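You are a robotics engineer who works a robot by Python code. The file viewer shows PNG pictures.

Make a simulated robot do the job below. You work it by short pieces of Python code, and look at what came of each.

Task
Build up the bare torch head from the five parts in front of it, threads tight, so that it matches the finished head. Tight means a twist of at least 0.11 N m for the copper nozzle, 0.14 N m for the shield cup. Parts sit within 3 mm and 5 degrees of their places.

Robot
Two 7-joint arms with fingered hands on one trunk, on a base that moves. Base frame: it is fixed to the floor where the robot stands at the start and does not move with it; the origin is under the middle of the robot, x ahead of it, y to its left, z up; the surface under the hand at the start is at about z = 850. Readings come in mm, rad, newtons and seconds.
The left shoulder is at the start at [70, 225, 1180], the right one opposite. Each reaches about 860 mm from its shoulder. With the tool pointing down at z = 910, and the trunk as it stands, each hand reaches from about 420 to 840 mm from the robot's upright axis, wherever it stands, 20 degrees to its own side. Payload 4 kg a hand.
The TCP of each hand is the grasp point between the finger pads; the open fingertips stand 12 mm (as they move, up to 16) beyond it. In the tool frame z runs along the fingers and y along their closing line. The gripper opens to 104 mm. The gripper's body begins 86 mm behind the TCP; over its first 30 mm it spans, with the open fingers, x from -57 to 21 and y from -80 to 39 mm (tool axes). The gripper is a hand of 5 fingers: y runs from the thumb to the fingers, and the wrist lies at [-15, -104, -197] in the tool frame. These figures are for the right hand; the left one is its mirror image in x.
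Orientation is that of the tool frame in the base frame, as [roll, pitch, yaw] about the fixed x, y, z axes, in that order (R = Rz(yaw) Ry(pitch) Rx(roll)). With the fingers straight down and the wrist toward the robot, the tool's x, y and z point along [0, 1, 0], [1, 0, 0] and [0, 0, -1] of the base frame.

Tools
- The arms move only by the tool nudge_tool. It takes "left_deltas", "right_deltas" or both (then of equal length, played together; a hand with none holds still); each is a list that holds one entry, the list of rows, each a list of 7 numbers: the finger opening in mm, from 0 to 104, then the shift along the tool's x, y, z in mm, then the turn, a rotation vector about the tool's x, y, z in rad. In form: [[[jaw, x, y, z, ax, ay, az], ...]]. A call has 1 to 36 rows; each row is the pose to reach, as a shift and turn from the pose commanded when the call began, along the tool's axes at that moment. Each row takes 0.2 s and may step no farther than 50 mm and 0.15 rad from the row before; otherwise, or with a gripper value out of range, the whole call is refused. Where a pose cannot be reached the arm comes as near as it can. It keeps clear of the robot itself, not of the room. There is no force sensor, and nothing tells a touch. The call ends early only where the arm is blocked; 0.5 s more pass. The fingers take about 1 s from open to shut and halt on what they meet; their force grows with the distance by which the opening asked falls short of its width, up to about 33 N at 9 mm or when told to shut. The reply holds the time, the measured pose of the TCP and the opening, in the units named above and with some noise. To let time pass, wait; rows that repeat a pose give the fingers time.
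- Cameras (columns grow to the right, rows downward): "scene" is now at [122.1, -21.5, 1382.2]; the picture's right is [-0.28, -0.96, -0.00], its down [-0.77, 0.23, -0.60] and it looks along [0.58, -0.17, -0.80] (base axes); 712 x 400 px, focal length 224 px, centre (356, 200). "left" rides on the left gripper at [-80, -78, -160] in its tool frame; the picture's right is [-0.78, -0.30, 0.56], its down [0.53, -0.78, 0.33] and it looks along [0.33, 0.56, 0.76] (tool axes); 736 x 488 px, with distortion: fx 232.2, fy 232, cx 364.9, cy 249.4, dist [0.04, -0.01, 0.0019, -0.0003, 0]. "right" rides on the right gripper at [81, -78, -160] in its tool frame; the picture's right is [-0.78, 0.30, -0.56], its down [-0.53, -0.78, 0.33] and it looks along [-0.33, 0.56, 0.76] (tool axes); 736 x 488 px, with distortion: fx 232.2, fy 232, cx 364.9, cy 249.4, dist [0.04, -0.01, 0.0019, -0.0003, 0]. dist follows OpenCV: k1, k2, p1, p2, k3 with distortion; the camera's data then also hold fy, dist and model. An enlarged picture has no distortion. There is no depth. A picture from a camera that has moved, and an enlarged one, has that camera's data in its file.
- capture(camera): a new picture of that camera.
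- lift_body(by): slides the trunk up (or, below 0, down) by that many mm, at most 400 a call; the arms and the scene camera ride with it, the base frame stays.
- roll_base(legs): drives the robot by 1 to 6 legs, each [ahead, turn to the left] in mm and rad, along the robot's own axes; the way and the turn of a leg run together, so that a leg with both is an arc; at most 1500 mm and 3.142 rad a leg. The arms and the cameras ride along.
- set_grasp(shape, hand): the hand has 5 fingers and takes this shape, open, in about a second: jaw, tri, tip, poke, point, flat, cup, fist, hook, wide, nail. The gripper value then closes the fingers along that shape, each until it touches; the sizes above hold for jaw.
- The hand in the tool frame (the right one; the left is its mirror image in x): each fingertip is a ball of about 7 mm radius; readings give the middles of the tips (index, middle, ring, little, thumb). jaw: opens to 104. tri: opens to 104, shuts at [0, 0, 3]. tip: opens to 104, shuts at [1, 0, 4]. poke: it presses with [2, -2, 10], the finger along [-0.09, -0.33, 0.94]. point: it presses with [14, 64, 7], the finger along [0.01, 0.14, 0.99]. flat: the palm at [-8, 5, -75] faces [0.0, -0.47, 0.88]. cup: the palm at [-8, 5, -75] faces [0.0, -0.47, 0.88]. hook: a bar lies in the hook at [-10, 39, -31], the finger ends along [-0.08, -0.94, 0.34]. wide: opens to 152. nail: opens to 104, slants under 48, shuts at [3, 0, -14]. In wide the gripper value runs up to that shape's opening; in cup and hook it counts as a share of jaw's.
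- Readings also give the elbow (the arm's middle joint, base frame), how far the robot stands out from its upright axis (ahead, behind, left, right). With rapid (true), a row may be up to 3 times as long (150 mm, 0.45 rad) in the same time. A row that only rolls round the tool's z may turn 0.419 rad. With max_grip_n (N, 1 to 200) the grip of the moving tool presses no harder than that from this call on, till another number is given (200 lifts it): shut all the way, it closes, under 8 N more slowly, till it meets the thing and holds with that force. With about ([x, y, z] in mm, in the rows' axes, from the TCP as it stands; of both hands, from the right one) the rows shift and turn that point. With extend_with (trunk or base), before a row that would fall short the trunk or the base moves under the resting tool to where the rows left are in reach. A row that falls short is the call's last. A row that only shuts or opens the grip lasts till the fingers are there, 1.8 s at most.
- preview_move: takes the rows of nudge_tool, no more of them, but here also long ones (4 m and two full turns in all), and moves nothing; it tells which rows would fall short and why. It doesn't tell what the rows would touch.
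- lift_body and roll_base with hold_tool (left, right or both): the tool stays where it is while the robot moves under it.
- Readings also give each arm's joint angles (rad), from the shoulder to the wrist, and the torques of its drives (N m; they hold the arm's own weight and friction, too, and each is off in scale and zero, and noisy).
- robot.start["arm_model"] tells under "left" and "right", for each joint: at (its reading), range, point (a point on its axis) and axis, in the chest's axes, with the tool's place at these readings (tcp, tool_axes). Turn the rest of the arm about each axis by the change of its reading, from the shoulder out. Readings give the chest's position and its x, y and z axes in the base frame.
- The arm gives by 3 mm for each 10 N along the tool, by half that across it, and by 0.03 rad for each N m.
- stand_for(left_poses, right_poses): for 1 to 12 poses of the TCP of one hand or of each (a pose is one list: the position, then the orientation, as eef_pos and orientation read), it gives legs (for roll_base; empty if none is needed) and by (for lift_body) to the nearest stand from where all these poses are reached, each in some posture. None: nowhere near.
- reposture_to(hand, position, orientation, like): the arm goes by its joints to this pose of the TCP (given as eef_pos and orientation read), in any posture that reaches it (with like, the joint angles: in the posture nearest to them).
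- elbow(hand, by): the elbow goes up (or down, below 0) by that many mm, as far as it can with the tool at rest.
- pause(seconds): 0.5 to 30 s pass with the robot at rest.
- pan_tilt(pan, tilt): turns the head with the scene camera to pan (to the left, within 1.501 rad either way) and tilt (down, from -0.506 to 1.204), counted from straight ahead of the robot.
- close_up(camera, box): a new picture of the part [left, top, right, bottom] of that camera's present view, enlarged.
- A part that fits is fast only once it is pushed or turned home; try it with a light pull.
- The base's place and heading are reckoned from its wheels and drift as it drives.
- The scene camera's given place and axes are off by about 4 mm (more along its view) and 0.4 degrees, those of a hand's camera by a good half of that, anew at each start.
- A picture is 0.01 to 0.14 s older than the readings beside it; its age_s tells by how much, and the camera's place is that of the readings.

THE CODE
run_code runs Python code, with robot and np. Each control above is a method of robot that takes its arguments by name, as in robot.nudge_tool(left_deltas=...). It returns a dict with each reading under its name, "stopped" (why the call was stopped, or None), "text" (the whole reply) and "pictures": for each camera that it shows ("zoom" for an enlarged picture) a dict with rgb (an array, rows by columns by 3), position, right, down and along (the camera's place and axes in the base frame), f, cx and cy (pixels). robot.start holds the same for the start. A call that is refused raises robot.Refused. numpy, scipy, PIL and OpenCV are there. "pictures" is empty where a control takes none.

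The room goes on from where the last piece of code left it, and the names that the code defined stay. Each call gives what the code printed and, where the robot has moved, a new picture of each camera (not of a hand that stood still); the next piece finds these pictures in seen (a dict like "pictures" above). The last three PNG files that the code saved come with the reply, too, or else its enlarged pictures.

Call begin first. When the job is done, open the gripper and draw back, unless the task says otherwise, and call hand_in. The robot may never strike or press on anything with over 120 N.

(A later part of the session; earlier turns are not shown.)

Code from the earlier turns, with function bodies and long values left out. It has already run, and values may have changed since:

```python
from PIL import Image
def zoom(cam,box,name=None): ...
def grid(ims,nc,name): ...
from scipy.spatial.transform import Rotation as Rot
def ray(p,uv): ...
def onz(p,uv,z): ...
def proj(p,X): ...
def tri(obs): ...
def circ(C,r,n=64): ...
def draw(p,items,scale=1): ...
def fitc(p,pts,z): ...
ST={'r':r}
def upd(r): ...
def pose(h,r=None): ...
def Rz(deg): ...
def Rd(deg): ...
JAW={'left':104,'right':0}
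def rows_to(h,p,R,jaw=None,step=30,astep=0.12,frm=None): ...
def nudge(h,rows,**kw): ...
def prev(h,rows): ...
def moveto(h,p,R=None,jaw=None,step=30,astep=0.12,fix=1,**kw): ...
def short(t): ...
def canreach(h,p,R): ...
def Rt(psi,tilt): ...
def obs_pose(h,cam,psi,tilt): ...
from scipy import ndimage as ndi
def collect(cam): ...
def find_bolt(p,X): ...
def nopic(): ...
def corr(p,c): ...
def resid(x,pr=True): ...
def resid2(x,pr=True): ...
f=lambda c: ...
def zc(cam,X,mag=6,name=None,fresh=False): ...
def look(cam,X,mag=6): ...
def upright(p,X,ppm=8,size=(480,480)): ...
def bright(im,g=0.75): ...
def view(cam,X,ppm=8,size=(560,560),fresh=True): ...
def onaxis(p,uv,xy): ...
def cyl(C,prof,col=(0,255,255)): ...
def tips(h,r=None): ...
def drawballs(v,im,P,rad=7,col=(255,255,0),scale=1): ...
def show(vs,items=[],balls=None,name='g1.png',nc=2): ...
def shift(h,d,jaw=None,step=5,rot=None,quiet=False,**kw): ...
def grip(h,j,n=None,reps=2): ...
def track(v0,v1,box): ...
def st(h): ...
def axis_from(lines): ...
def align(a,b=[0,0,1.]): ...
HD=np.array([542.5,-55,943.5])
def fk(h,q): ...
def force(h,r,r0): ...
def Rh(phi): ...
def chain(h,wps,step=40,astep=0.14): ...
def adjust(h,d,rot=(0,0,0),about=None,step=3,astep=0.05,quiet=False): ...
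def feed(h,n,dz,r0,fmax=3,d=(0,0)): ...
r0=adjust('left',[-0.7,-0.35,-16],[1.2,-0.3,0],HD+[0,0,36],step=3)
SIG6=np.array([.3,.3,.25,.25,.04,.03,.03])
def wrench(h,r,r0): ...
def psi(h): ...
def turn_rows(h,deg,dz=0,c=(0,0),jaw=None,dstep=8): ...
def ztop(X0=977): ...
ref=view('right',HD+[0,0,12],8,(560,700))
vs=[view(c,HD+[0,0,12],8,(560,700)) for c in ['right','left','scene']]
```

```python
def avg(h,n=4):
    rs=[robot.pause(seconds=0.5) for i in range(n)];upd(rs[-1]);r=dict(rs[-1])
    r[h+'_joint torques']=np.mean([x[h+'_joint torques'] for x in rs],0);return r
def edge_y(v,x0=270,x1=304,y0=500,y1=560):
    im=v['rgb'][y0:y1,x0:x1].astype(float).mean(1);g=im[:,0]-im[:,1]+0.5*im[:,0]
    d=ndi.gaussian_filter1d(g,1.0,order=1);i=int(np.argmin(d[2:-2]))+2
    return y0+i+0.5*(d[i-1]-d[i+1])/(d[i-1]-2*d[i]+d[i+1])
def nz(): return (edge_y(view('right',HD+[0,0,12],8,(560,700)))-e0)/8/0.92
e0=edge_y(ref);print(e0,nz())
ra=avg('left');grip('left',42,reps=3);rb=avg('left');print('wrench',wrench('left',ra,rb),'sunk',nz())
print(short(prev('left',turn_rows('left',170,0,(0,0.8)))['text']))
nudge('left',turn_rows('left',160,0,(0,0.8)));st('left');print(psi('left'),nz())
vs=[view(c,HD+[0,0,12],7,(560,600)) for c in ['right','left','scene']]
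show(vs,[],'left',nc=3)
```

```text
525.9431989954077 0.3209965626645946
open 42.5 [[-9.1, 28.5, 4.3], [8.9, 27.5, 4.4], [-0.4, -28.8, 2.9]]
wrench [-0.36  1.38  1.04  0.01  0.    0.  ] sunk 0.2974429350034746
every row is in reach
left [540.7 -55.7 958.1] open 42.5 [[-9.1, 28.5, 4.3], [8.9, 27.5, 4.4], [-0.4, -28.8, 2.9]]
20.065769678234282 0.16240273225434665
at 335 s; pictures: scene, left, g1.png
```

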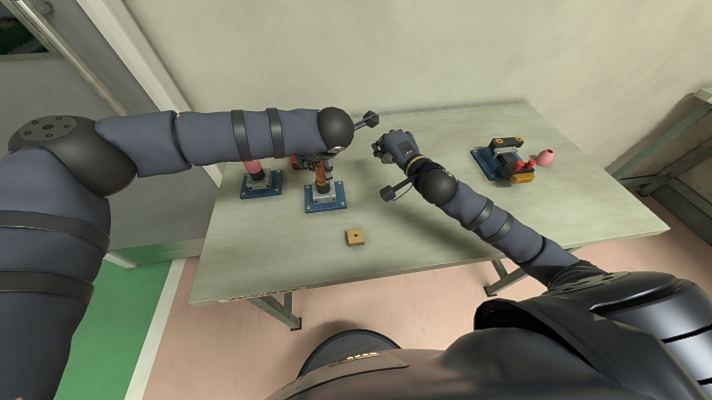

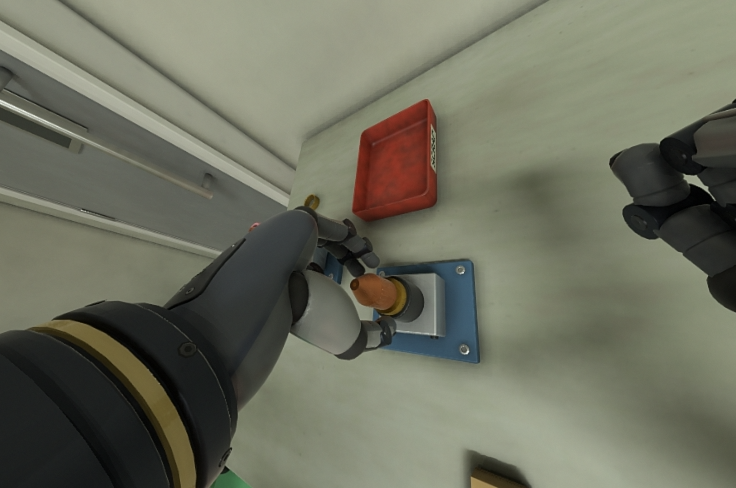

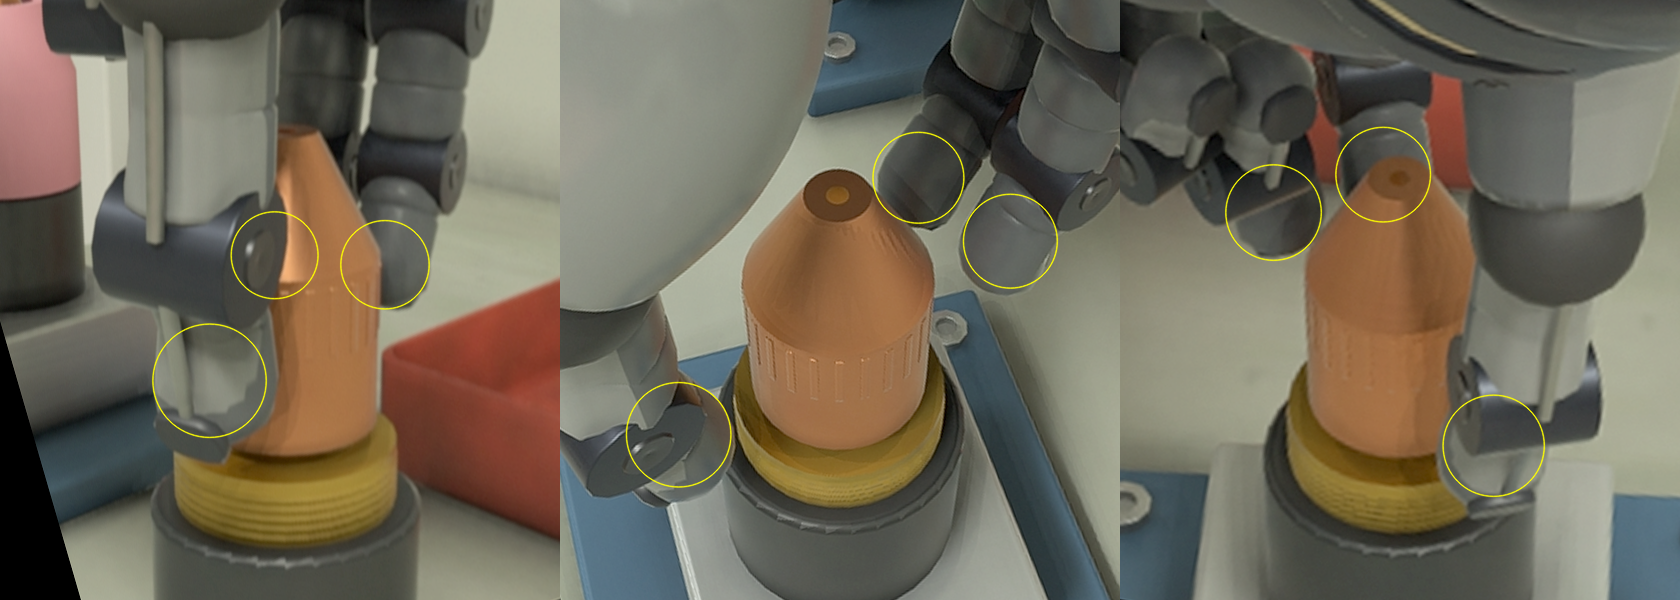

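```python
def stroke(h,total,n,c=(0,0.8),dz=-0.08,seg=20,push=0.5):
    L=[]
    grip(h,0,n,1);upd(robot.pause(seconds=0.7))
    for k in range(int(round(abs(total)/seg))):
        r=nudge(h,turn_rows(h,-seg,dz-(push if k==0 else 0),c,dstep=7))
        L.append(r);ft=np.array(r[h+'_fingertips'])
        print('%6.1f'%psi(h),pose(h)[0],'sunk %.2f'%nz(),np.array(r[h+'_joint torques'])[4:],'tipx',ft[[0,1,4],0],'tipz',ft[[0,1,4],2])
        if r['stopped']:break
    return L
def back(h,total,j,c=(0,0.8),seg=20,up=0.5):
    ra=avg(h);grip(h,j,reps=3);rb=avg(h);print('wrench',wrench(h,ra,rb).round(3).tolist(),'sunk %.2f'%nz())
    L=[rb]
    for k in range(int(round(abs(total)/seg))):
        L.append(nudge(h,turn_rows(h,seg,up if k==0 else 0,c,dstep=7)))
    return L[::-1]
L1=stroke('left',160,7)
vs=[view(c,HD+[0,0,12],7,(560,600)) for c in ['right','left','scene']]
Lb=back('left',160,42)
for a,b in zip(L1,Lb[1:]): print(wrench('left',a,b).round(2))
st('left');print(psi('left'))
vs+=[view(c,HD+[0,0,12],7,(560,600)) for c in ['right','left','scene']]
show(vs,[],None,nc=3)
```

```text
open 22.7 [[-9.0, 17.5, 3.9], [8.8, 18.8, 4.5], [-0.3, -17.7, 3.7]]
   0.2 [540.7 -54.7 957.2] sunk 0.28 [-0.51  0.1  -0.01] tipx [-7.7  7.7 -1.8] tipz [3.8 4.1 3.1]
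 -20.0 [540.6 -54.5 957. ] sunk 0.39 [-0.37  0.28  0.01] tipx [-8.7  8.8 -0.5] tipz [3.8 4.  3.3]
 -40.0 [540.7 -54.6 956.7] sunk 0.42 [-0.37  0.53  0.06] tipx [-9.4  9.6 -0.5] tipz [4.6 3.5 3.3]
 -60.0 [541.1 -54.8 955.3] sunk 0.46 [-0.12  0.56 -0.05] tipx [-9.4  9.6 -0.5] tipz [4.6 3.5 3.3]
 -80.0 [541.2 -54.6 955.3] sunk 0.54 [0.35 0.7  0.1 ] tipx [-9.4  9.6 -1. ] tipz [4.6 3.5 2.9]
-100.1 [541.5 -54.8 955.3] sunk 0.49 [0.59 0.85 0.05] tipx [-7.5  9.  -1. ] tipz [2.9 4.  2.9]
-120.3 [542.8 -53.9 956. ] sunk 0.59 [0.94 0.55 0.09] tipx [-9.2  9.   0. ] tipz [3.7 4.  1.5]
-140.1 [543.3 -53.7 955.9] sunk 0.72 [ 1.27  0.04 -0.03] tipx [-9.   8.8  0.2] tipz [3.2 4.7 2.5]
open 41.5 [[-9.6, 27.3, 3.5], [8.8, 27.8, 3.6], [-0.5, -29.6, 2.8]]
wrench [2.052, 2.06, 0.387, -0.006, 0.007, 0.021] sunk 0.73
[0.95 0.66 0.05 0.02 0.01 0.11]
[ 0.75  0.43 -0.13  0.04 -0.01 -0.01]
[0.21 0.74 0.34 0.04 0.01 0.01]
[-0.55  0.21  1.19  0.01 -0.02  0.01]
[ 0.71  0.48  0.11 -0.01  0.01 -0.2 ]
[-0.16  2.48  1.91 -0.03 -0.01 -0.15]
[ 0.86  2.31  0.4  -0.07  0.02 -0.07]
[ 1.92  2.47  0.23 -0.04  0.02  0.06]
left [539.7 -56.4 957.1] open 41.5 [[-9.6, 27.3, 3.5], [8.8, 27.8, 3.6], [-0.5, -29.6, 2.8]]
20.121944942470797
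at 359 s; pictures: scene, g1.png
```

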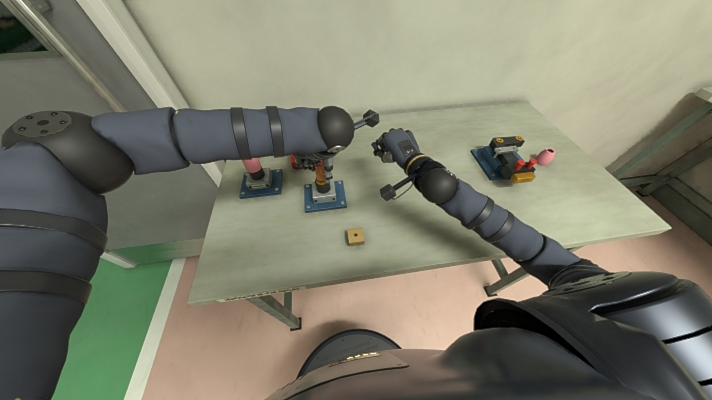

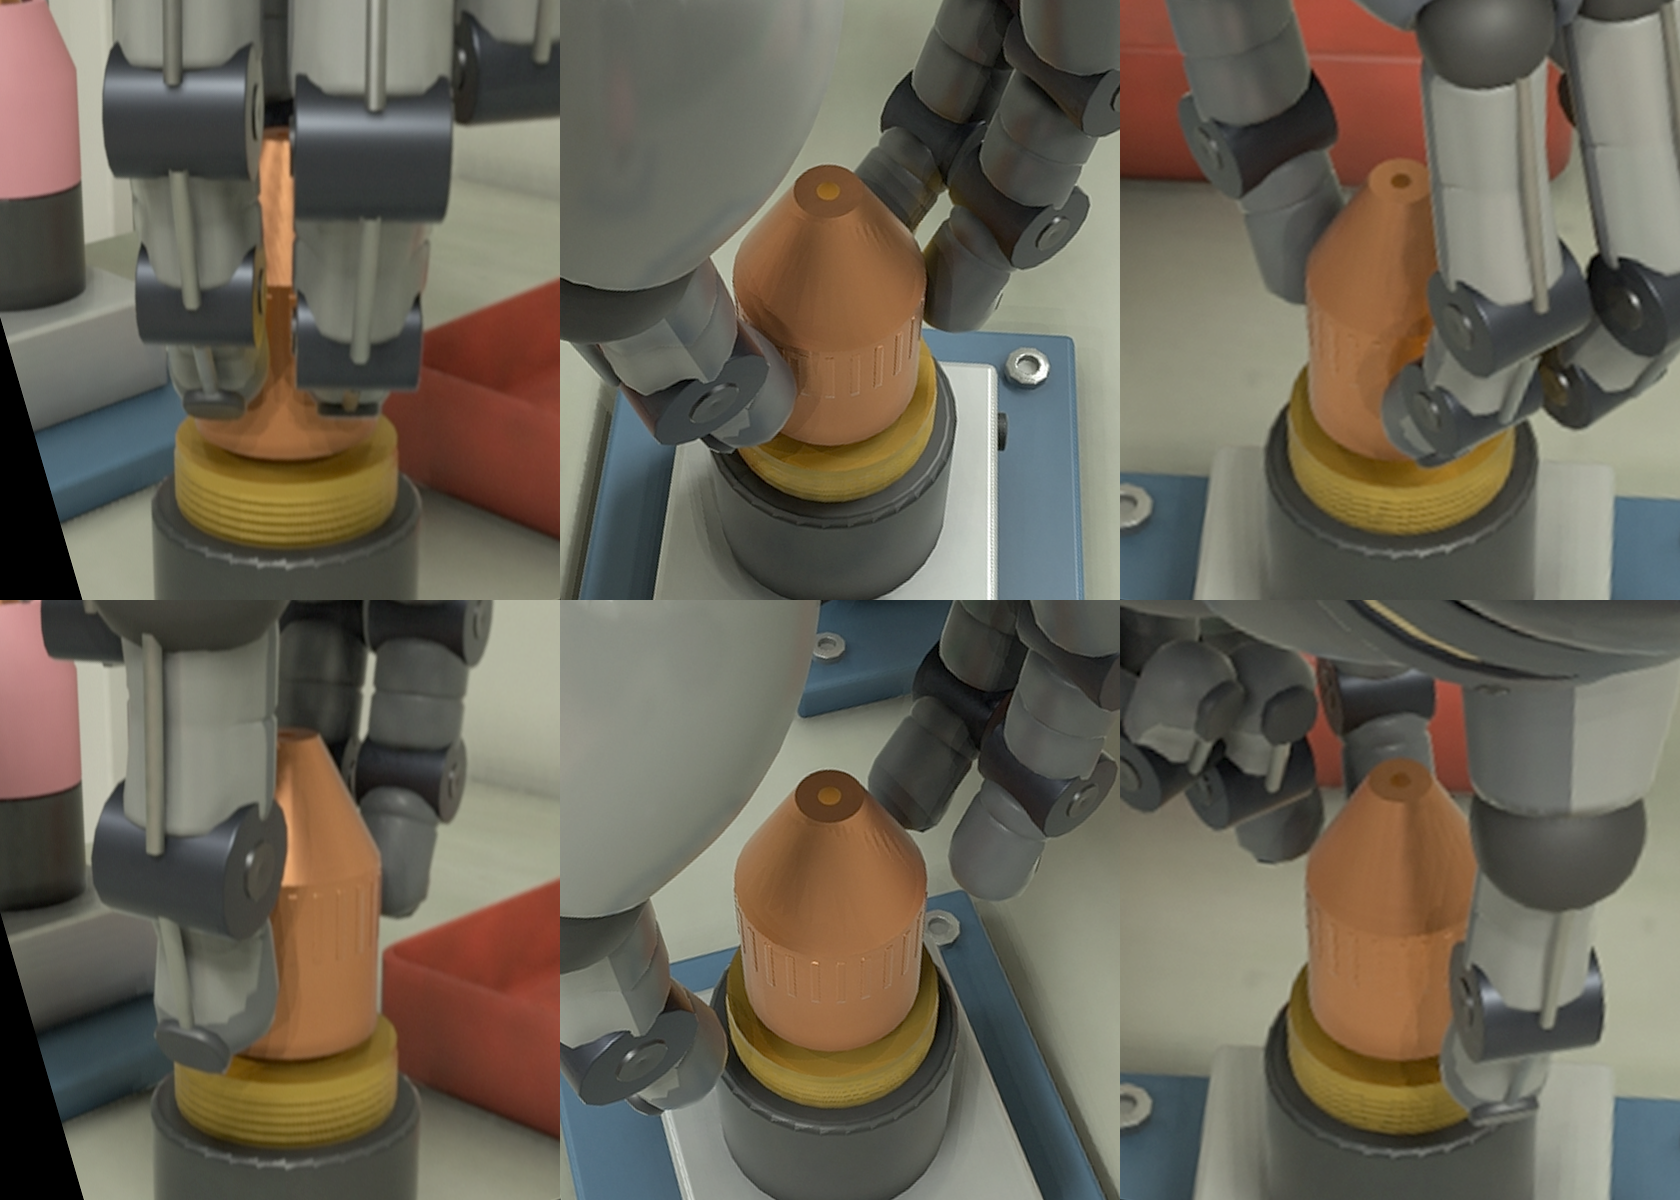

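```python
def back(h,total,j,c=(0,0.2),seg=160,up=0.5):
    ra=avg(h);grip(h,j,reps=3);rb=avg(h);w=wrench(h,ra,rb);print('wrench',w.round(3).tolist(),'sunk %.2f'%nz())
    nudge(h,turn_rows(h,total,up,c,dstep=8));st(h)
    return w
for i in range(3):
    L=stroke('left',160,7,c=(0,0.2),dz=-0.11,seg=40)
    w=back('left',160,42)
    if abs(w[5])>0.07: break
vs=[view(c,HD+[0,0,12],7,(560,600)) for c in ['right','left','scene']]
show(vs,[],None,nc=3)
```

```text
open 21.1 [[-8.8, 17.5, 3.6], [7.9, 17.6, 4.1], [-0.2, -18.3, 2.6]]
 -20.0 [540.9 -54.4 956.2] sunk 0.79 [-0.42  0.28  0.03] tipx [-7.7  9.1 -0.3] tipz [2.9 4.1 3.9]
 -59.9 [540.9 -54.1 956.1] sunk 0.91 [0.28 0.76 0.08] tipx [-7.7  9.1  0.9] tipz [2.9 4.1 2.9]
 -99.9 [541.4 -54.  956.4] sunk 2.37 [1.15 0.39 0.09] tipx [-8.9  9.1  0.1] tipz [4.7 4.1 3.4]
-140.0 [541.7 -55.5 955.1] sunk 2.47 [ 1.59 -0.26 -0.02] tipx [-8.9  7.8 -1.2] tipz [4.7 2.4 3.1]
open 42.8 [[-9.2, 26.9, 4.2], [8.5, 26.9, 3.9], [-0.2, -29.0, 2.2]]
wrench [3.523, 2.122, 0.234, -0.003, 0.004, -0.028] sunk 2.29
left [541.7 -54.  955.6] open 42.8 [[-9.2, 26.9, 4.2], [8.5, 26.9, 3.9], [-0.2, -29.0, 2.2]]
open 19.8 [[-9.0, 17.9, 4.3], [9.4, 17.1, 4.5], [-0.1, -17.5, 3.1]]
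 -20.2 [542.  -54.  956.3] sunk 2.69 [-0.11  0.79  0.04] tipx [-9.6  9.4 -0.1] tipz [3.8 4.5 3.1]
 -60.2 [542.  -53.7 955.3] sunk 2.67 [0.51 0.97 0.08] tipx [-9.2  8.9 -0.1] tipz [4.2 5.1 3.1]
-100.1 [541.9 -53.9 955.1] sunk 2.76 [1.11 0.05 0.1 ] tipx [-9.4  8.9  0.3] tipz [3.4 5.1 2.9]
-140.0 [540.7 -54.4 954.9] sunk 2.82 [ 1.18 -0.45  0.01] tipx [-9.6  7.2  1.1] tipz [3.4 3.3 3.5]
open 42.0 [[-8.9, 27.8, 4.0], [8.0, 28.8, 3.7], [0.2, -28.3, 2.7]]
wrench [3.601, 0.439, 0.682, -0.013, 0.006, -0.011] sunk 2.37
left [540.2 -56.1 954.6] open 42.0 [[-8.9, 27.8, 4.0], [8.0, 28.8, 3.7], [0.2, -28.3, 2.7]]
open 20.0 [[-9.2, 17.6, 3.4], [8.9, 17.6, 3.9], [-0.2, -17.3, 2.6]]
 -19.8 [541.7 -54.  954.5] sunk 1.85 [-0.08  0.61  0.  ] tipx [-8.6  8.9 -1.8] tipz [3.7 3.9 2.9]
 -60.1 [541.8 -54.  954.4] sunk 2.96 [0.28 0.66 0.06] tipx [-7.8  8.9  1.2] tipz [3.8 3.9 2.3]
-100.2 [541.6 -53.6 954.6] sunk 2.99 [1.09 0.18 0.07] tipx [-8.7  8.9  1.2] tipz [3.5 3.9 2.3]
-140.1 [541.6 -53.6 954.4] sunk 2.99 [ 1.46 -0.32  0.03] tipx [-7.7  9.2  0. ] tipz [4.  3.8 3. ]
open 42.2 [[-7.7, 27.8, 4.2], [9.2, 28.0, 3.9], [-0.8, -29.1, 3.0]]
wrench [3.542, 1.757, 0.324, -0.005, 0.003, 0.064] sunk 3.11
left [539.9 -55.5 955.3] open 42.4 [[-7.7, 27.8, 4.2], [9.2, 28.0, 3.9], [-0.8, -29.1, 3.0]]
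at 416 s; pictures: scene, g1.png
```

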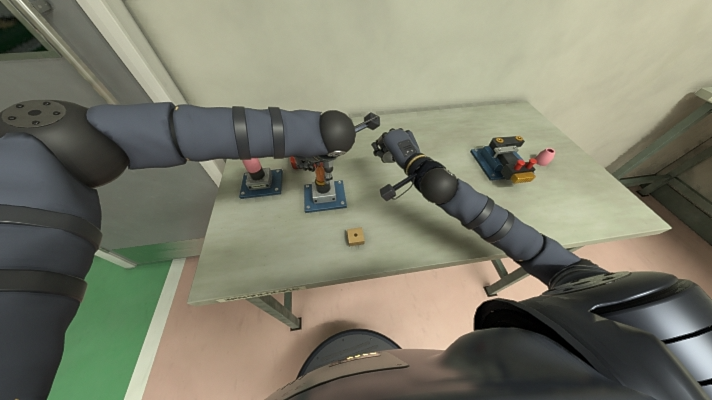

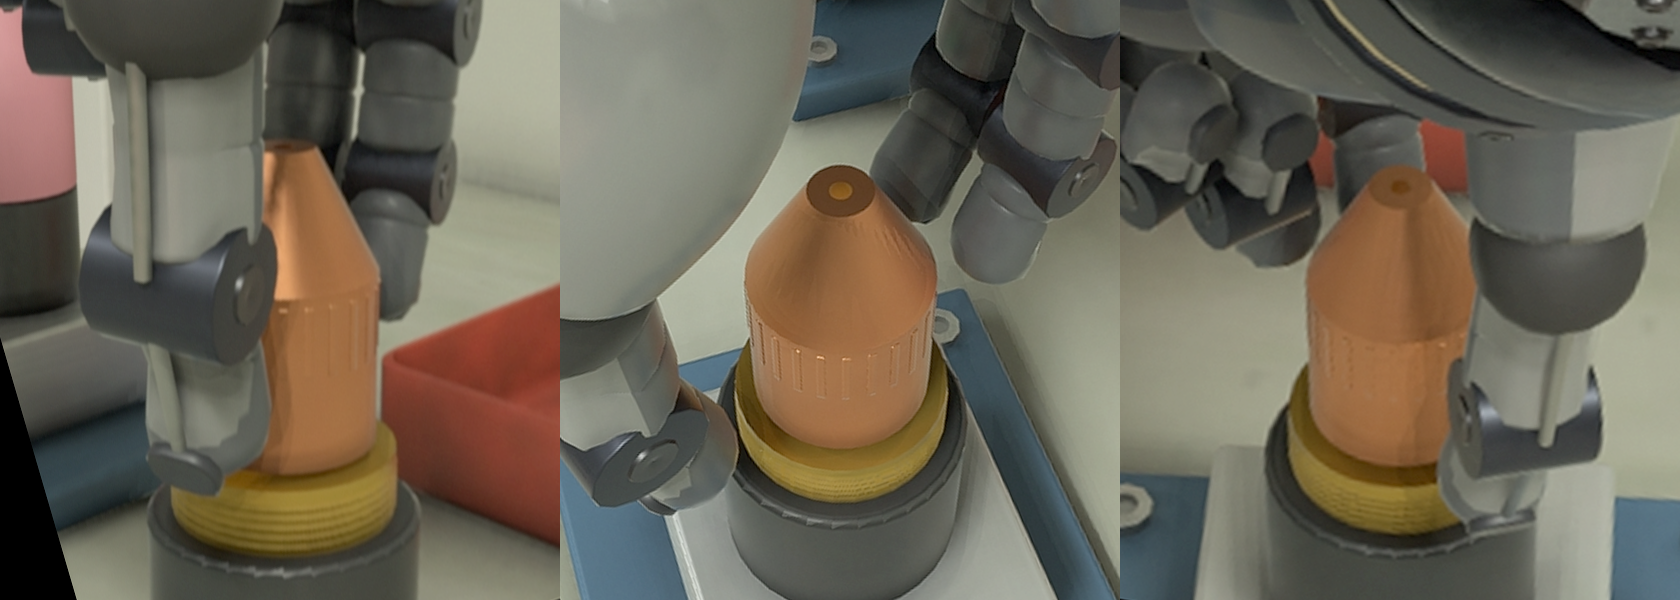

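```python
def nz():
    v=view('right',HD+[0,0,12],8,(560,700));t,m=track(ref,v,(125,590,450,690))
    return (edge_y(v,int(275+t[0]),int(305+t[0]),int(505+t[1]),int(556+t[1]))-t[1]-e0)/8/0.92
print(nz())
for i in range(2):
    L=stroke('left',160,7,c=(0,0.2),dz=-0.055,seg=20)
    w=back('left',160,42)
    if abs(w[5])>0.09: break
vs=[view(c,HD+[0,0,12],7,(560,600)) for c in ['right','left','scene']]
show(vs,[],None,nc=3)
```

```text
1.729259197288381
open 22.1 [[-8.8, 18.9, 3.8], [8.5, 17.7, 4.7], [-0.2, -17.0, 2.6]]
  -0.1 [541.1 -53.4 954.7] sunk 1.81 [-0.3   0.46 -0.04] tipx [-8.8  9.8 -1.3] tipz [3.8 3.1 3.5]
 -20.0 [541.  -54.5 954.3] sunk 1.87 [-0.12  0.88  0.04] tipx [-9.5  9.3 -0.6] tipz [3.8 3.8 3.1]
 -40.2 [541.2 -54.6 954.7] sunk 1.93 [-0.32  0.93  0.05] tipx [-8.4  9.3  0. ] tipz [3.9 3.8 2.6]
 -59.8 [541.3 -53.6 954.9] sunk 1.98 [0.35 1.19 0.14] tipx [-8.4  9.4 -1.5] tipz [3.9 2.7 2.5]
 -80.1 [541.4 -53.9 954.9] sunk 2.01 [0.85 0.74 0.12] tipx [-8.4  9.4 -1.5] tipz [3.9 2.7 2.5]
 -99.9 [541.1 -53.8 955. ] sunk 2.02 [1.11 0.32 0.07] tipx [-8.6  9.3 -1.5] tipz [3.3 4.  2.5]
-120.1 [541.2 -53.7 955. ] sunk 2.17 [1.43 0.03 0.05] tipx [-8.6  9.3 -1.5] tipz [3.3 4.  2.5]
-139.9 [541.3 -53.7 954.9] sunk 2.11 [ 1.41 -0.34  0.1 ] tipx [-9.   9.3 -1.2] tipz [3.1 4.  2.8]
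open 41.9 [[-9.6, 27.8, 4.6], [9.3, 27.7, 3.8], [0.7, -29.8, 2.6]]
wrench [3.691, 2.593, 1.045, -0.012, 0.004, 0.047] sunk 2.67
left [541.4 -52.7 953.8] open 42.0 [[-9.6, 27.8, 4.6], [9.3, 27.7, 3.8], [0.7, -29.8, 2.6]]
open 20.1 [[-9.2, 18.4, 4.0], [8.1, 18.3, 3.9], [-0.3, -16.9, 2.9]]
  -0.2 [540.3 -53.8 953.3] sunk 2.73 [-0.42 -0.02 -0.13] tipx [-9.2  9.2 -0.9] tipz [4.  4.  3.1]
 -20.0 [540.6 -53.6 953.1] sunk 2.19 [-0.19  0.44 -0.01] tipx [-9.2  8.9 -0.9] tipz [4.  3.9 3.1]
 -39.9 [540.9 -52.6 953.1] sunk 2.15 [-0.32  0.86  0.13] tipx [-9.4  8.4 -0.9] tipz [4.4 3.4 3.1]
 -60.1 [541.1 -52.5 952.8] sunk 2.24 [0.25 0.82 0.12] tipx [-9.4  9.2  0. ] tipz [4.4 3.1 2.7]
 -79.9 [541.4 -52.4 952.8] sunk 2.30 [0.63 0.77 0.08] tipx [-9.4  9.2  0. ] tipz [4.4 3.1 2.7]
-100.0 [542.5 -53.2 952.9] sunk 2.35 [1.34 0.25 0.11] tipx [-9.4  9.2  0.7] tipz [2.9 3.1 3.1]
-119.9 [542.1 -53.6 953.2] sunk -1.15 [ 1.64 -0.12  0.12] tipx [-9.4  8.8 -0.1] tipz [2.9 2.9 3.1]
-139.8 [542.2 -52.9 952.9] sunk 2.33 [ 1.36 -0.72  0.11] tipx [-9.1  9.  -1.1] tipz [4.4 2.7 3.3]
open 42.1 [[-7.2, 28.4, 3.7], [9.3, 29.2, 3.9], [-1.0, -29.8, 2.7]]
wrench [3.737, 2.492, 0.765, -0.005, 0.005, 0.064] sunk 2.62
left [539.3 -54.1 954. ] open 42.1 [[-7.2, 28.4, 3.7], [9.3, 29.2, 3.9], [-1.0, -29.8, 2.7]]
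at 457 s; pictures: scene, g1.png
```

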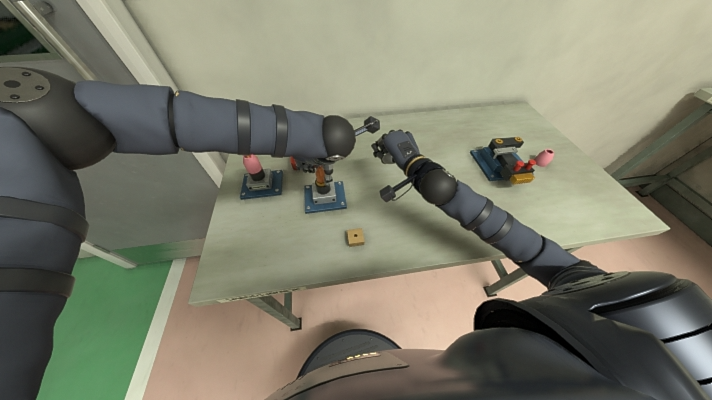

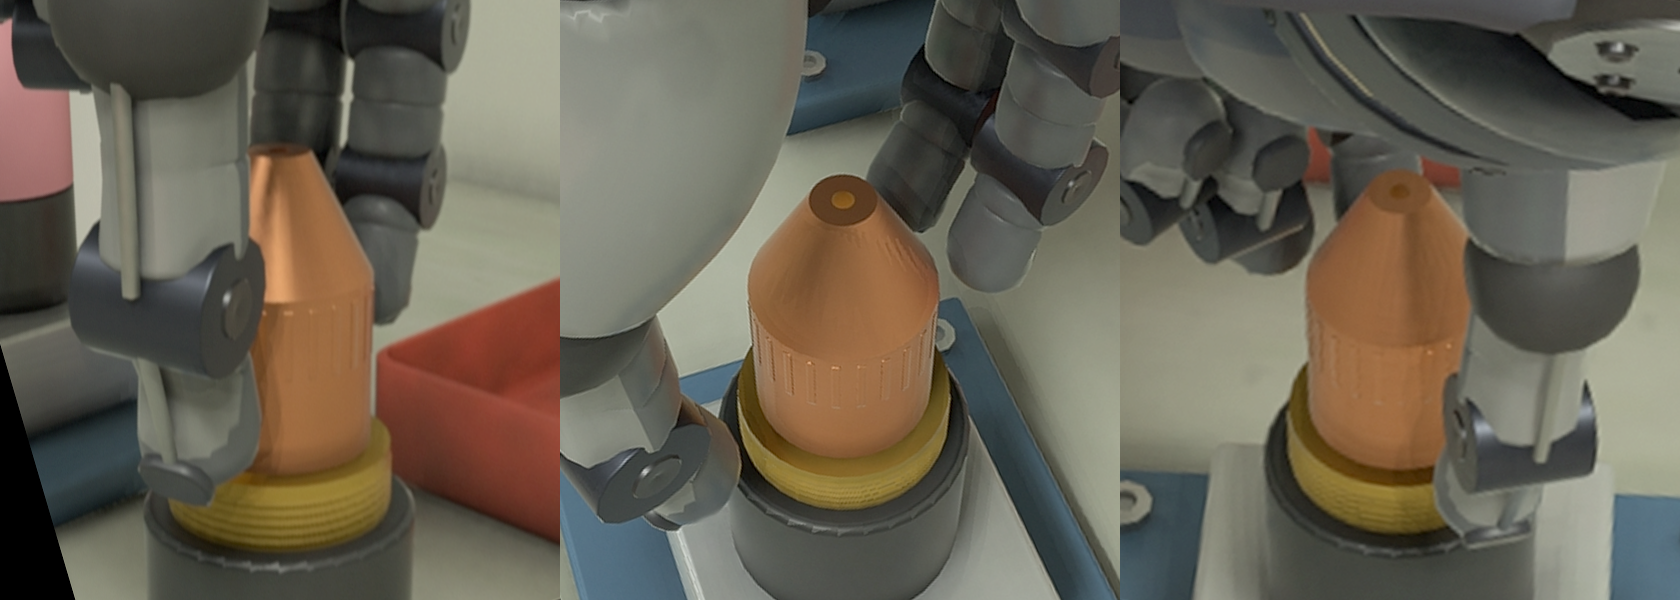

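```python
def own(h,box):
    return bright(zoom(h,box)['rgb'])
def stroke2(h,nseg,n,seg=22.5,c=(0,0.2),dz=-0.06,push=0.5,box=None,crop=None,name='g1.png'):
    grip(h,0,n,1);upd(robot.pause(seconds=0.7));ims=[own(h,box)];L=[]
    for k in range(nseg):
        r=nudge(h,turn_rows(h,-seg,dz-(push if k==0 else 0),c,dstep=6))
        L.append(r);ft=np.array(r[h+'_fingertips'])
        print('%6.1f'%psi(h),pose(h)[0],np.array(r[h+'_joint torques'])[4:],'tipx',ft[[0,1,4],0],'tipz',ft[[0,1,4],2],r[h+'_opening'])
        ims.append(own(h,box))
        if r['stopped']:break
    if crop: ims=[i[crop[1]:crop[3],crop[0]:crop[2]] for i in ims]
    grid(ims,4,name);return L
shift('left',[0.4,-0.9,0.5])
L=stroke2('left',7,7,box=[338,262,422,318],crop=(150,40,600,486))
```

```text
left at [539.5 -56.  954.8] moved [ 0.2 -1.9  0.8] open 42.1
open 19.5 [[-8.8, 17.4, 3.9], [8.6, 16.1, 5.3], [-0.5, -17.3, 3.1]]
  -2.4 [541.  -54.  955.1] [-0.23  0.38 -0.05] tipx [-8.8 10.3 -1.1] tipz [3.9 5.  3. ] 19.2
 -24.9 [541.3 -54.4 954.9] [0.1  0.62 0.01] tipx [-8.8 10.3  0.4] tipz [3.9 5.  2.7] 19.4
 -47.4 [541.1 -54.3 954. ] [0.21 0.82 0.07] tipx [-8.8 10.3  0.4] tipz [4.  5.  2.7] 19.4
 -69.9 [541.5 -54.5 954. ] [0.54 0.7  0.11] tipx [-8.8  8.8 -1.4] tipz [4.  3.9 2.9] 18.9
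 -92.5 [540.1 -53.8 954.9] [ 0.29  0.83 -0.03] tipx [-8.8  8.9 -1.4] tipz [3.7 5.4 2.9] 19.0
-114.8 [540.7 -55.  953.8] [ 1.05 -0.16 -0.05] tipx [-8.9  9.3  1.1] tipz [3.9 4.2 2.6] 18.3
-137.5 [540.7 -54.8 953.5] [ 1.14 -0.07 -0.03] tipx [-8.9  9.3  1.1] tipz [3.9 4.2 2.6] 19.6
at 469 s; pictures: scene, left, g1.png
```

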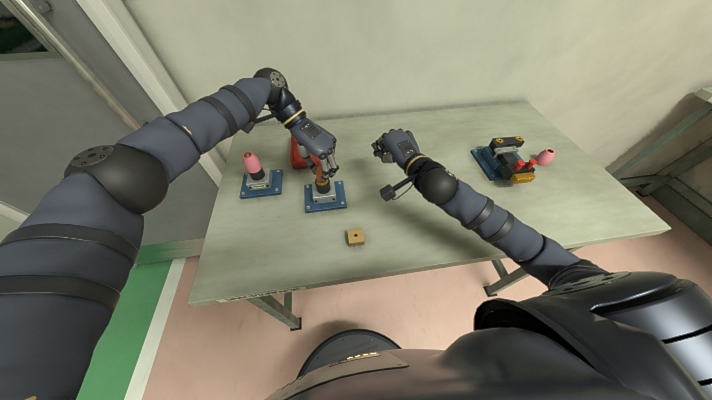

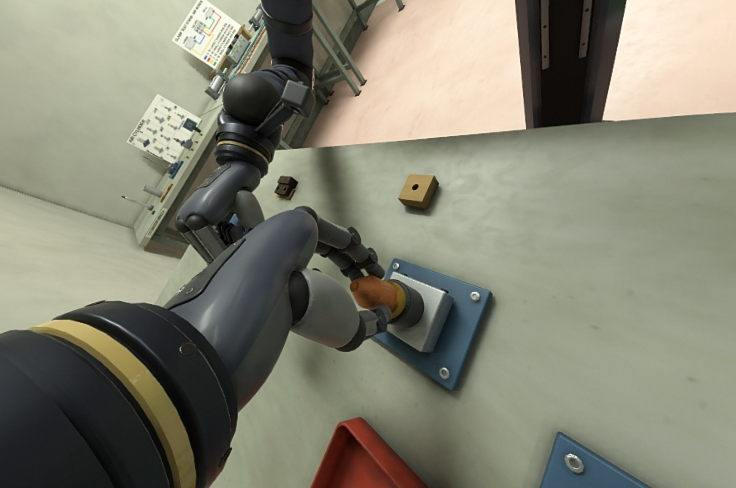

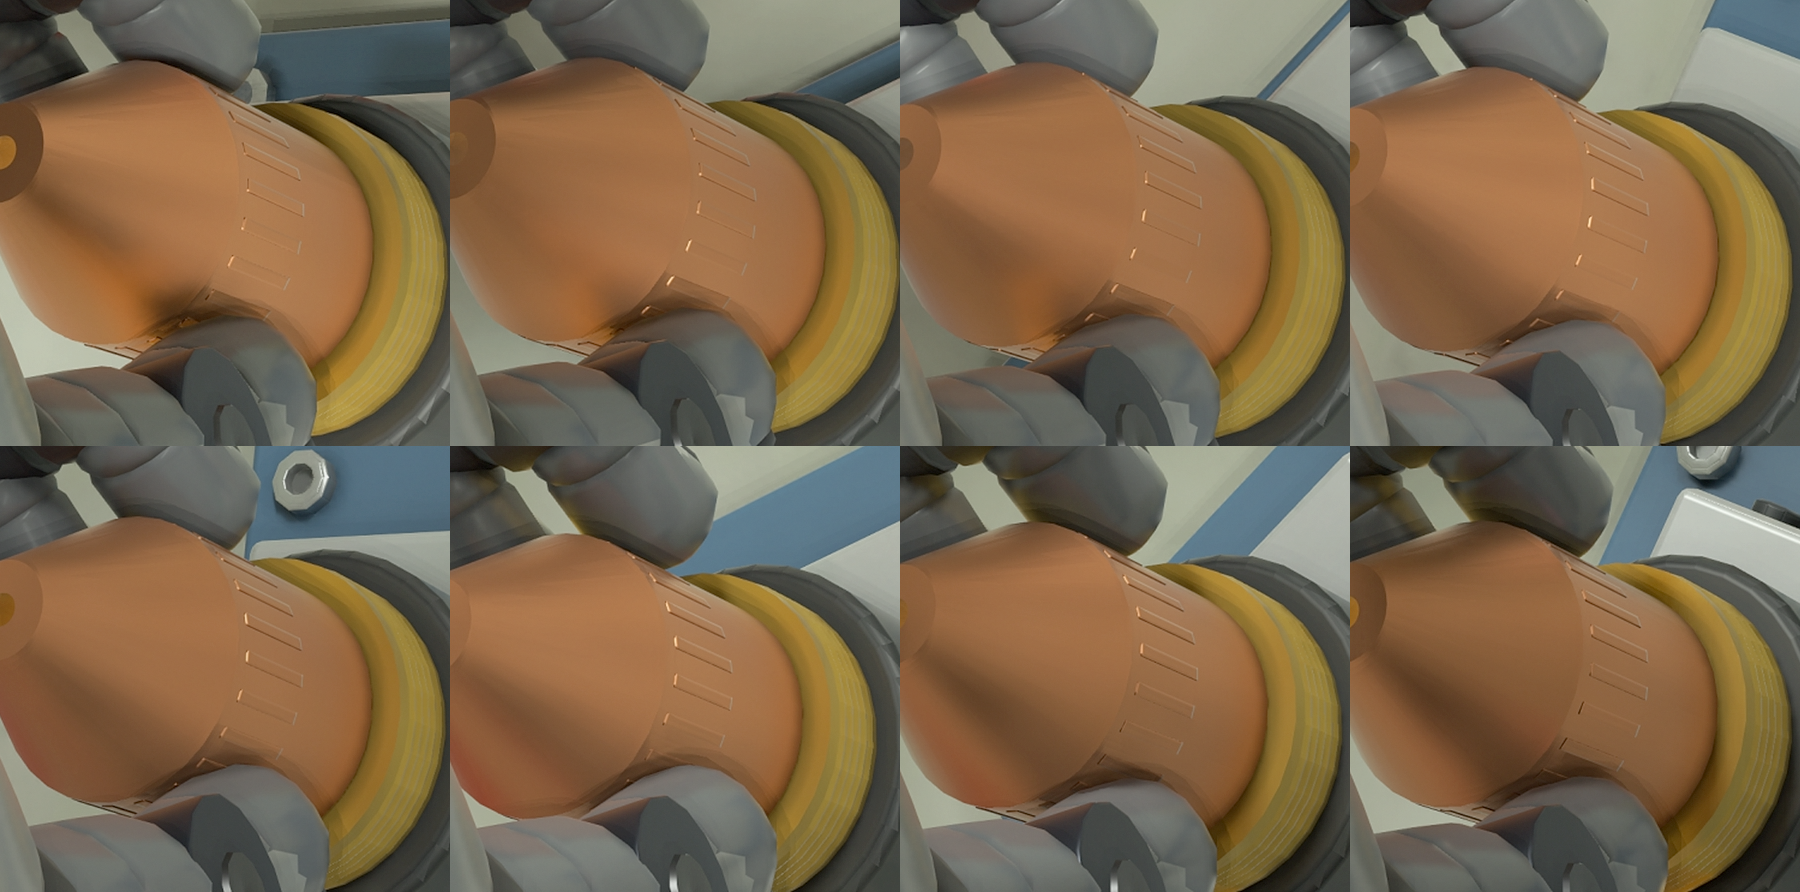

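```python
w=back('left',100,42,up=0.9)
def band(z=950,ppm=14): return view('right',[HD[0],HD[1],z],ppm,(480,150))['rgb']
ims=[band()]
ra=avg('left')
grip('left',0,7,1);upd(robot.pause(seconds=0.7));ims.append(band())
for k in range(8):
    r=nudge('left',turn_rows('left',-4,0,(0,0.2),dstep=4));ims.append(band())
    print('%6.1f'%psi('left'),np.array(r['left_joint torques'])[4:],np.array(r['left_fingertips'])[[0,1,4],0])
grid(ims,1,'g1.png')
```

```text
open 42.4 [[-9.4, 29.1, 3.7], [8.9, 27.4, 3.9], [-0.2, -29.1, 3.3]]
wrench [1.831, 1.327, 0.409, 0.001, 0.003, 0.046] sunk 2.72
left [541.2 -54.4 954.6] open 42.6 [[-9.4, 29.1, 3.7], [8.9, 27.4, 3.9], [-0.2, -29.1, 3.3]]
open 21.7 [[-8.8, 16.8, 3.7], [9.1, 17.7, 3.9], [0.0, -17.1, 2.1]]
 -41.4 [-0.52  0.76  0.11] [-8.7  8.3 -0.8]
 -45.2 [-0.23  1.1   0.01] [-8.9  8.3 -0.8]
 -49.3 [-0.13  1.21  0.02] [-8.9  8.4 -1.7]
 -53.3 [-0.17  0.92  0.08] [-8.5  9.3 -1.5]
 -57.4 [ 0.03  1.06 -0.02] [-8.   8.9 -0.5]
 -61.4 [-0.25  0.79 -0.07] [-8.4  8.9 -0.4]
 -65.1 [-0.28  0.8  -0.15] [-8.4  8.9 -1. ]
 -69.2 [-0.27  0.95 -0.24] [-9.1  8.9 -1.7]
at 488 s; pictures: scene, left, g1.png
```

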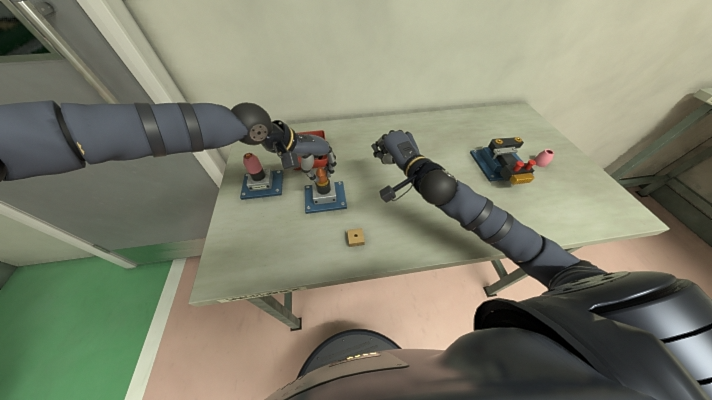

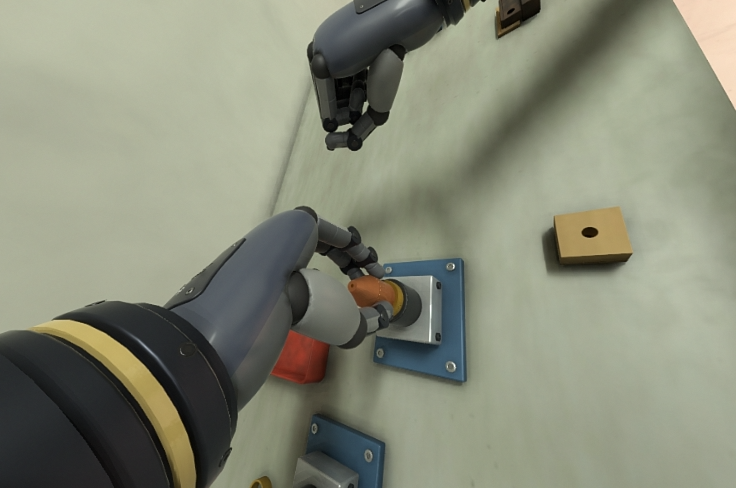

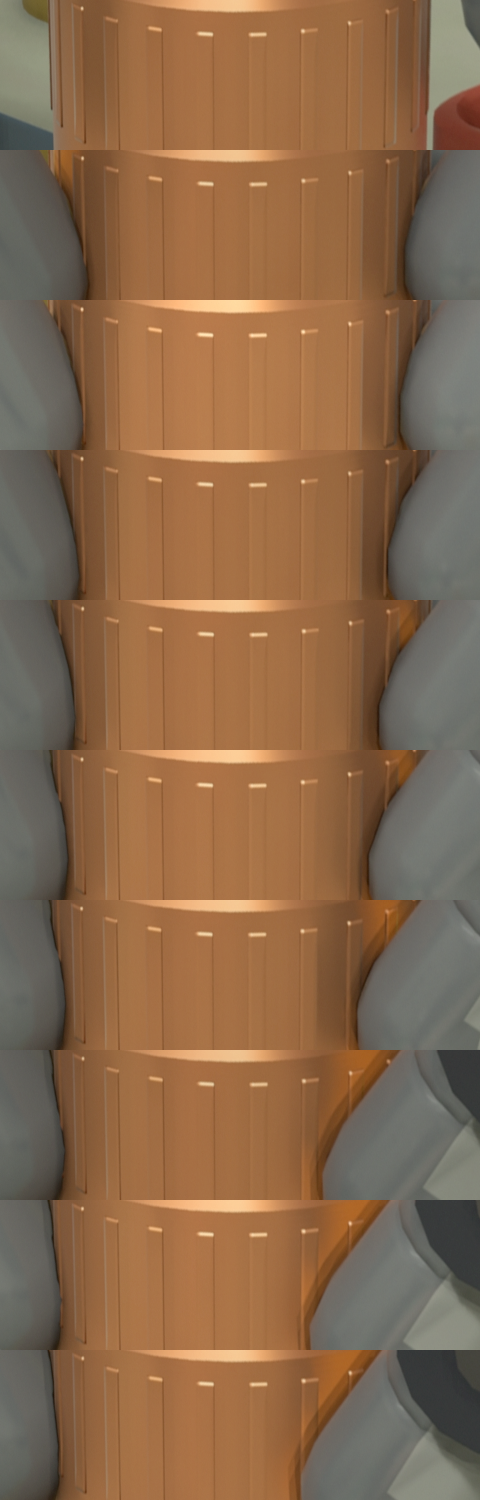

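```python
def tighten(h,n,steps,seg,bandf,j,c=(0,0.2)):
    ims=[bandf()]
    grip(h,0,n,1);upd(robot.pause(seconds=0.7));st(h);ims.append(bandf())
    for k in range(steps):
        r=nudge(h,turn_rows(h,-seg,0,c,dstep=4));ims.append(bandf())
        print('%6.1f'%psi(h),np.array(r[h+'_joint torques'])[4:],np.array(r[h+'_fingertips'])[[0,1,4]].tolist())
    r1=ST['r'];rs=[upd(robot.pause(seconds=0.5)) for i in range(4)]
    grip(h,j,reps=3);rb=avg(h);ims.append(bandf())
    print('twist at stop, then each 0.5 s:',[round(wrench(h,x,rb)[5],3) for x in [r1]+rs],wrench(h,rs[0],rb)[:3])
    return ims
w=back('left',40,42,up=0)
ims=tighten('left',16,7,5,band,42)
grid(ims,2,'g1.png')
```

```text
open 43.0 [[-9.3, 27.8, 3.5], [7.3, 27.8, 4.0], [-0.1, -29.1, 2.8]]
wrench [-2.764, -1.021, -0.725, 0.01, -0.005, 0.088] sunk 2.39
left [541.5 -54.1 954.5] open 43.1 [[-9.3, 27.8, 3.5], [7.3, 27.8, 4.0], [-0.1, -29.1, 2.8]]
open 20.7 [[-8.8, 15.6, 3.4], [9.8, 16.9, 3.1], [0.0, -16.3, 2.8]]
left [541.6 -54.5 954.2] open 21.2 [[-8.8, 15.6, 3.4], [9.8, 16.9, 3.1], [-1.1, -18.1, 2.0]]
 -34.6 [-0.17  0.33 -0.02] [[-8.8, 15.6, 3.4], [9.8, 16.9, 3.1], [-1.1, -16.7, 2.0]]
 -39.1 [-0.4   0.38 -0.04] [[-9.0, 15.9, 2.6], [8.9, 16.8, 3.2], [-2.5, -17.0, 1.5]]
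 -44.1 [-0.24  0.73 -0.1 ] [[-9.0, 15.9, 2.6], [8.9, 16.8, 3.2], [-2.5, -17.0, 1.5]]
 -49.1 [-0.07  1.14 -0.07] [[-9.0, 15.9, 2.6], [8.7, 15.2, 2.9], [-0.7, -16.3, 2.1]]
 -54.0 [ 0.11  1.21 -0.08] [[-9.0, 15.9, 2.6], [8.7, 15.2, 2.9], [-0.7, -16.3, 2.1]]
 -59.2 [ 0.18  0.9  -0.04] [[-9.0, 15.9, 2.6], [10.0, 15.9, 3.3], [-0.7, -16.3, 2.1]]
 -64.1 [ 0.36  0.96 -0.06] [[-9.0, 15.9, 2.6], [10.0, 15.9, 3.3], [-0.2, -17.3, 3.4]]
open 43.5 [[-8.8, 27.7, 3.3], [8.4, 28.0, 4.1], [0.2, -28.8, 3.5]]
twist at stop, then each 0.5 s: [np.float64(0.254), np.float64(0.237), np.float64(0.228), np.float64(0.265), np.float64(0.241)] [2.   2.51 0.34]
at 509 s; pictures: scene, left, g1.png
```

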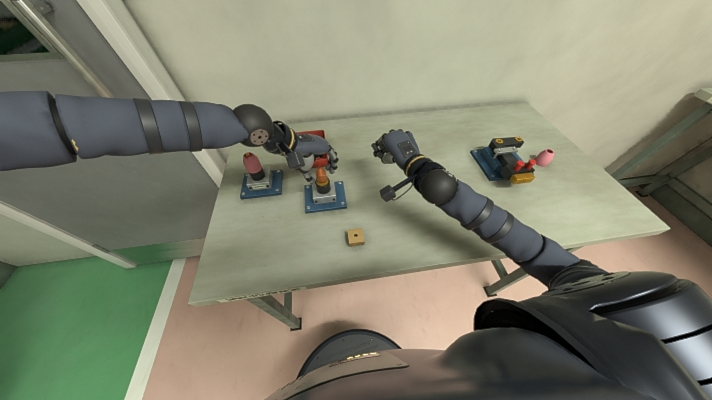

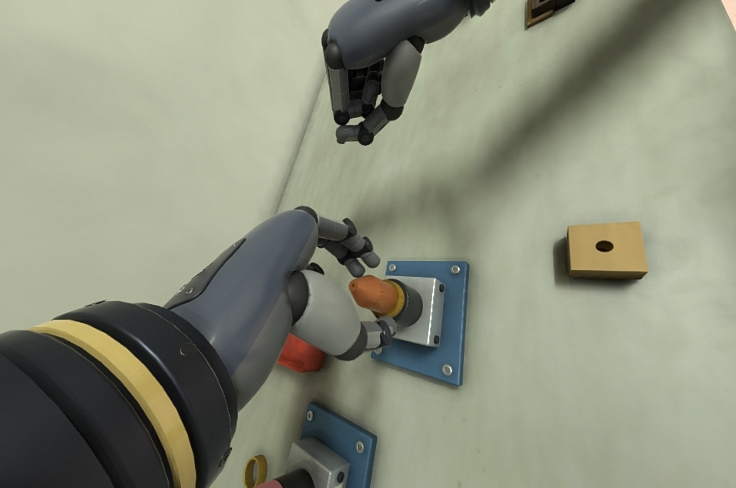

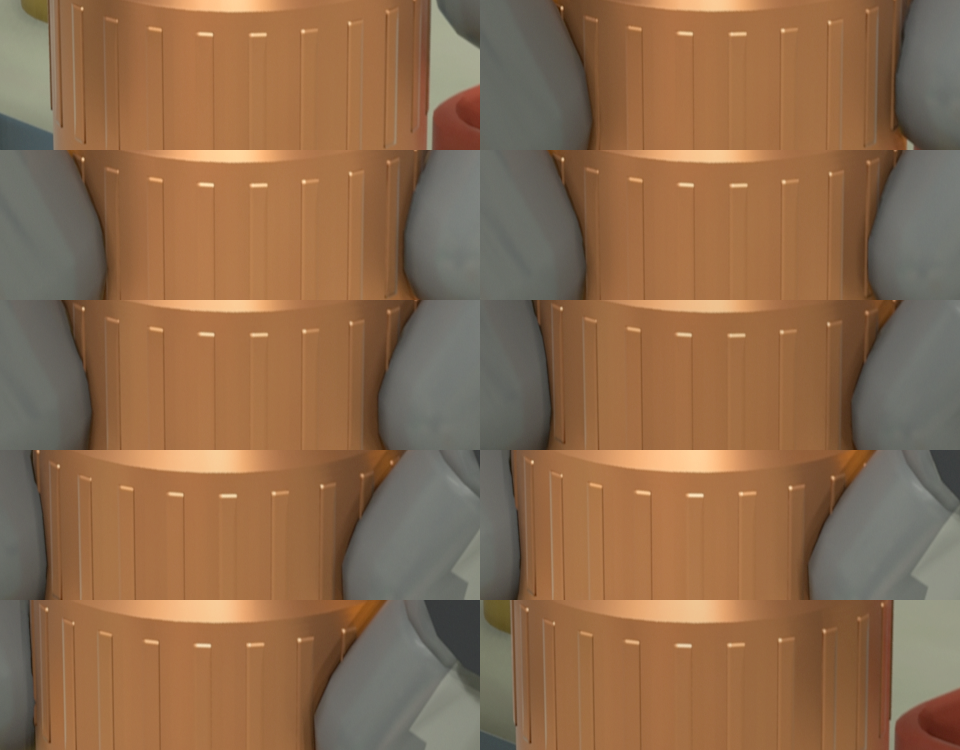

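```python
nudge('left',turn_rows('left',42,0,(0,0.2)))
ims=tighten('left',16,9,5,band,42)
grid(ims,2,'g1.png')
nudge('left',turn_rows('left',15,0,(0,0.2)))
v=view('right',HD+[0,0,8],11,(560,860));Image.fromarray(v['rgb']).save('g2.png')
```

```text
open 21.4 [[-7.6, 16.5, 3.7], [9.3, 17.9, 3.7], [0.2, -16.8, 3.3]]
left [539.9 -55.6 952.5] open 21.1 [[-9.8, 16.9, 4.5], [8.5, 18.0, 3.2], [0.2, -16.8, 3.3]]
 -27.3 [-0.72  0.32  0.1 ] [[-9.3, 16.4, 3.5], [8.6, 16.6, 3.4], [-1.4, -17.2, 2.2]]
 -32.2 [-0.66  0.52  0.  ] [[-7.6, 16.6, 3.8], [8.6, 16.6, 3.4], [-2.3, -17.0, 1.9]]
 -37.2 [-0.72  1.04 -0.04] [[-7.6, 16.6, 3.8], [10.2, 17.1, 3.1], [-2.3, -17.0, 1.9]]
 -42.1 [-0.48  1.25 -0.1 ] [[-7.6, 16.6, 3.8], [10.2, 17.1, 3.1], [-2.3, -17.0, 1.9]]
 -47.2 [-0.81  0.52 -0.27] [[-8.8, 13.4, 3.1], [8.1, 18.7, 3.3], [0.9, -17.3, 2.2]]
 -52.1 [-0.82  0.7  -0.33] [[-8.8, 13.4, 3.1], [8.1, 18.7, 3.3], [0.6, -16.3, 2.1]]
 -57.1 [-0.8   0.96 -0.31] [[-8.8, 13.4, 3.1], [8.1, 18.7, 3.3], [-1.0, -17.3, 1.5]]
 -62.4 [-0.95  1.31 -0.36] [[-9.6, 11.9, 2.7], [9.1, 18.8, 3.8], [0.2, -16.1, 1.8]]
 -67.5 [-0.74  1.74 -0.3 ] [[-8.4, 12.6, 3.0], [9.0, 19.6, 3.8], [1.6, -16.2, 3.1]]
open 42.9 [[-8.7, 27.8, 3.7], [8.8, 27.4, 3.7], [-0.1, -29.0, 3.4]]
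twist at stop, then each 0.5 s: [np.float64(0.211), np.float64(0.2), np.float64(0.122), np.float64(0.24), np.float64(0.188)] [-7.68  2.42  0.03]
at 527 s; pictures: scene, left, g1.png, g2.png
```

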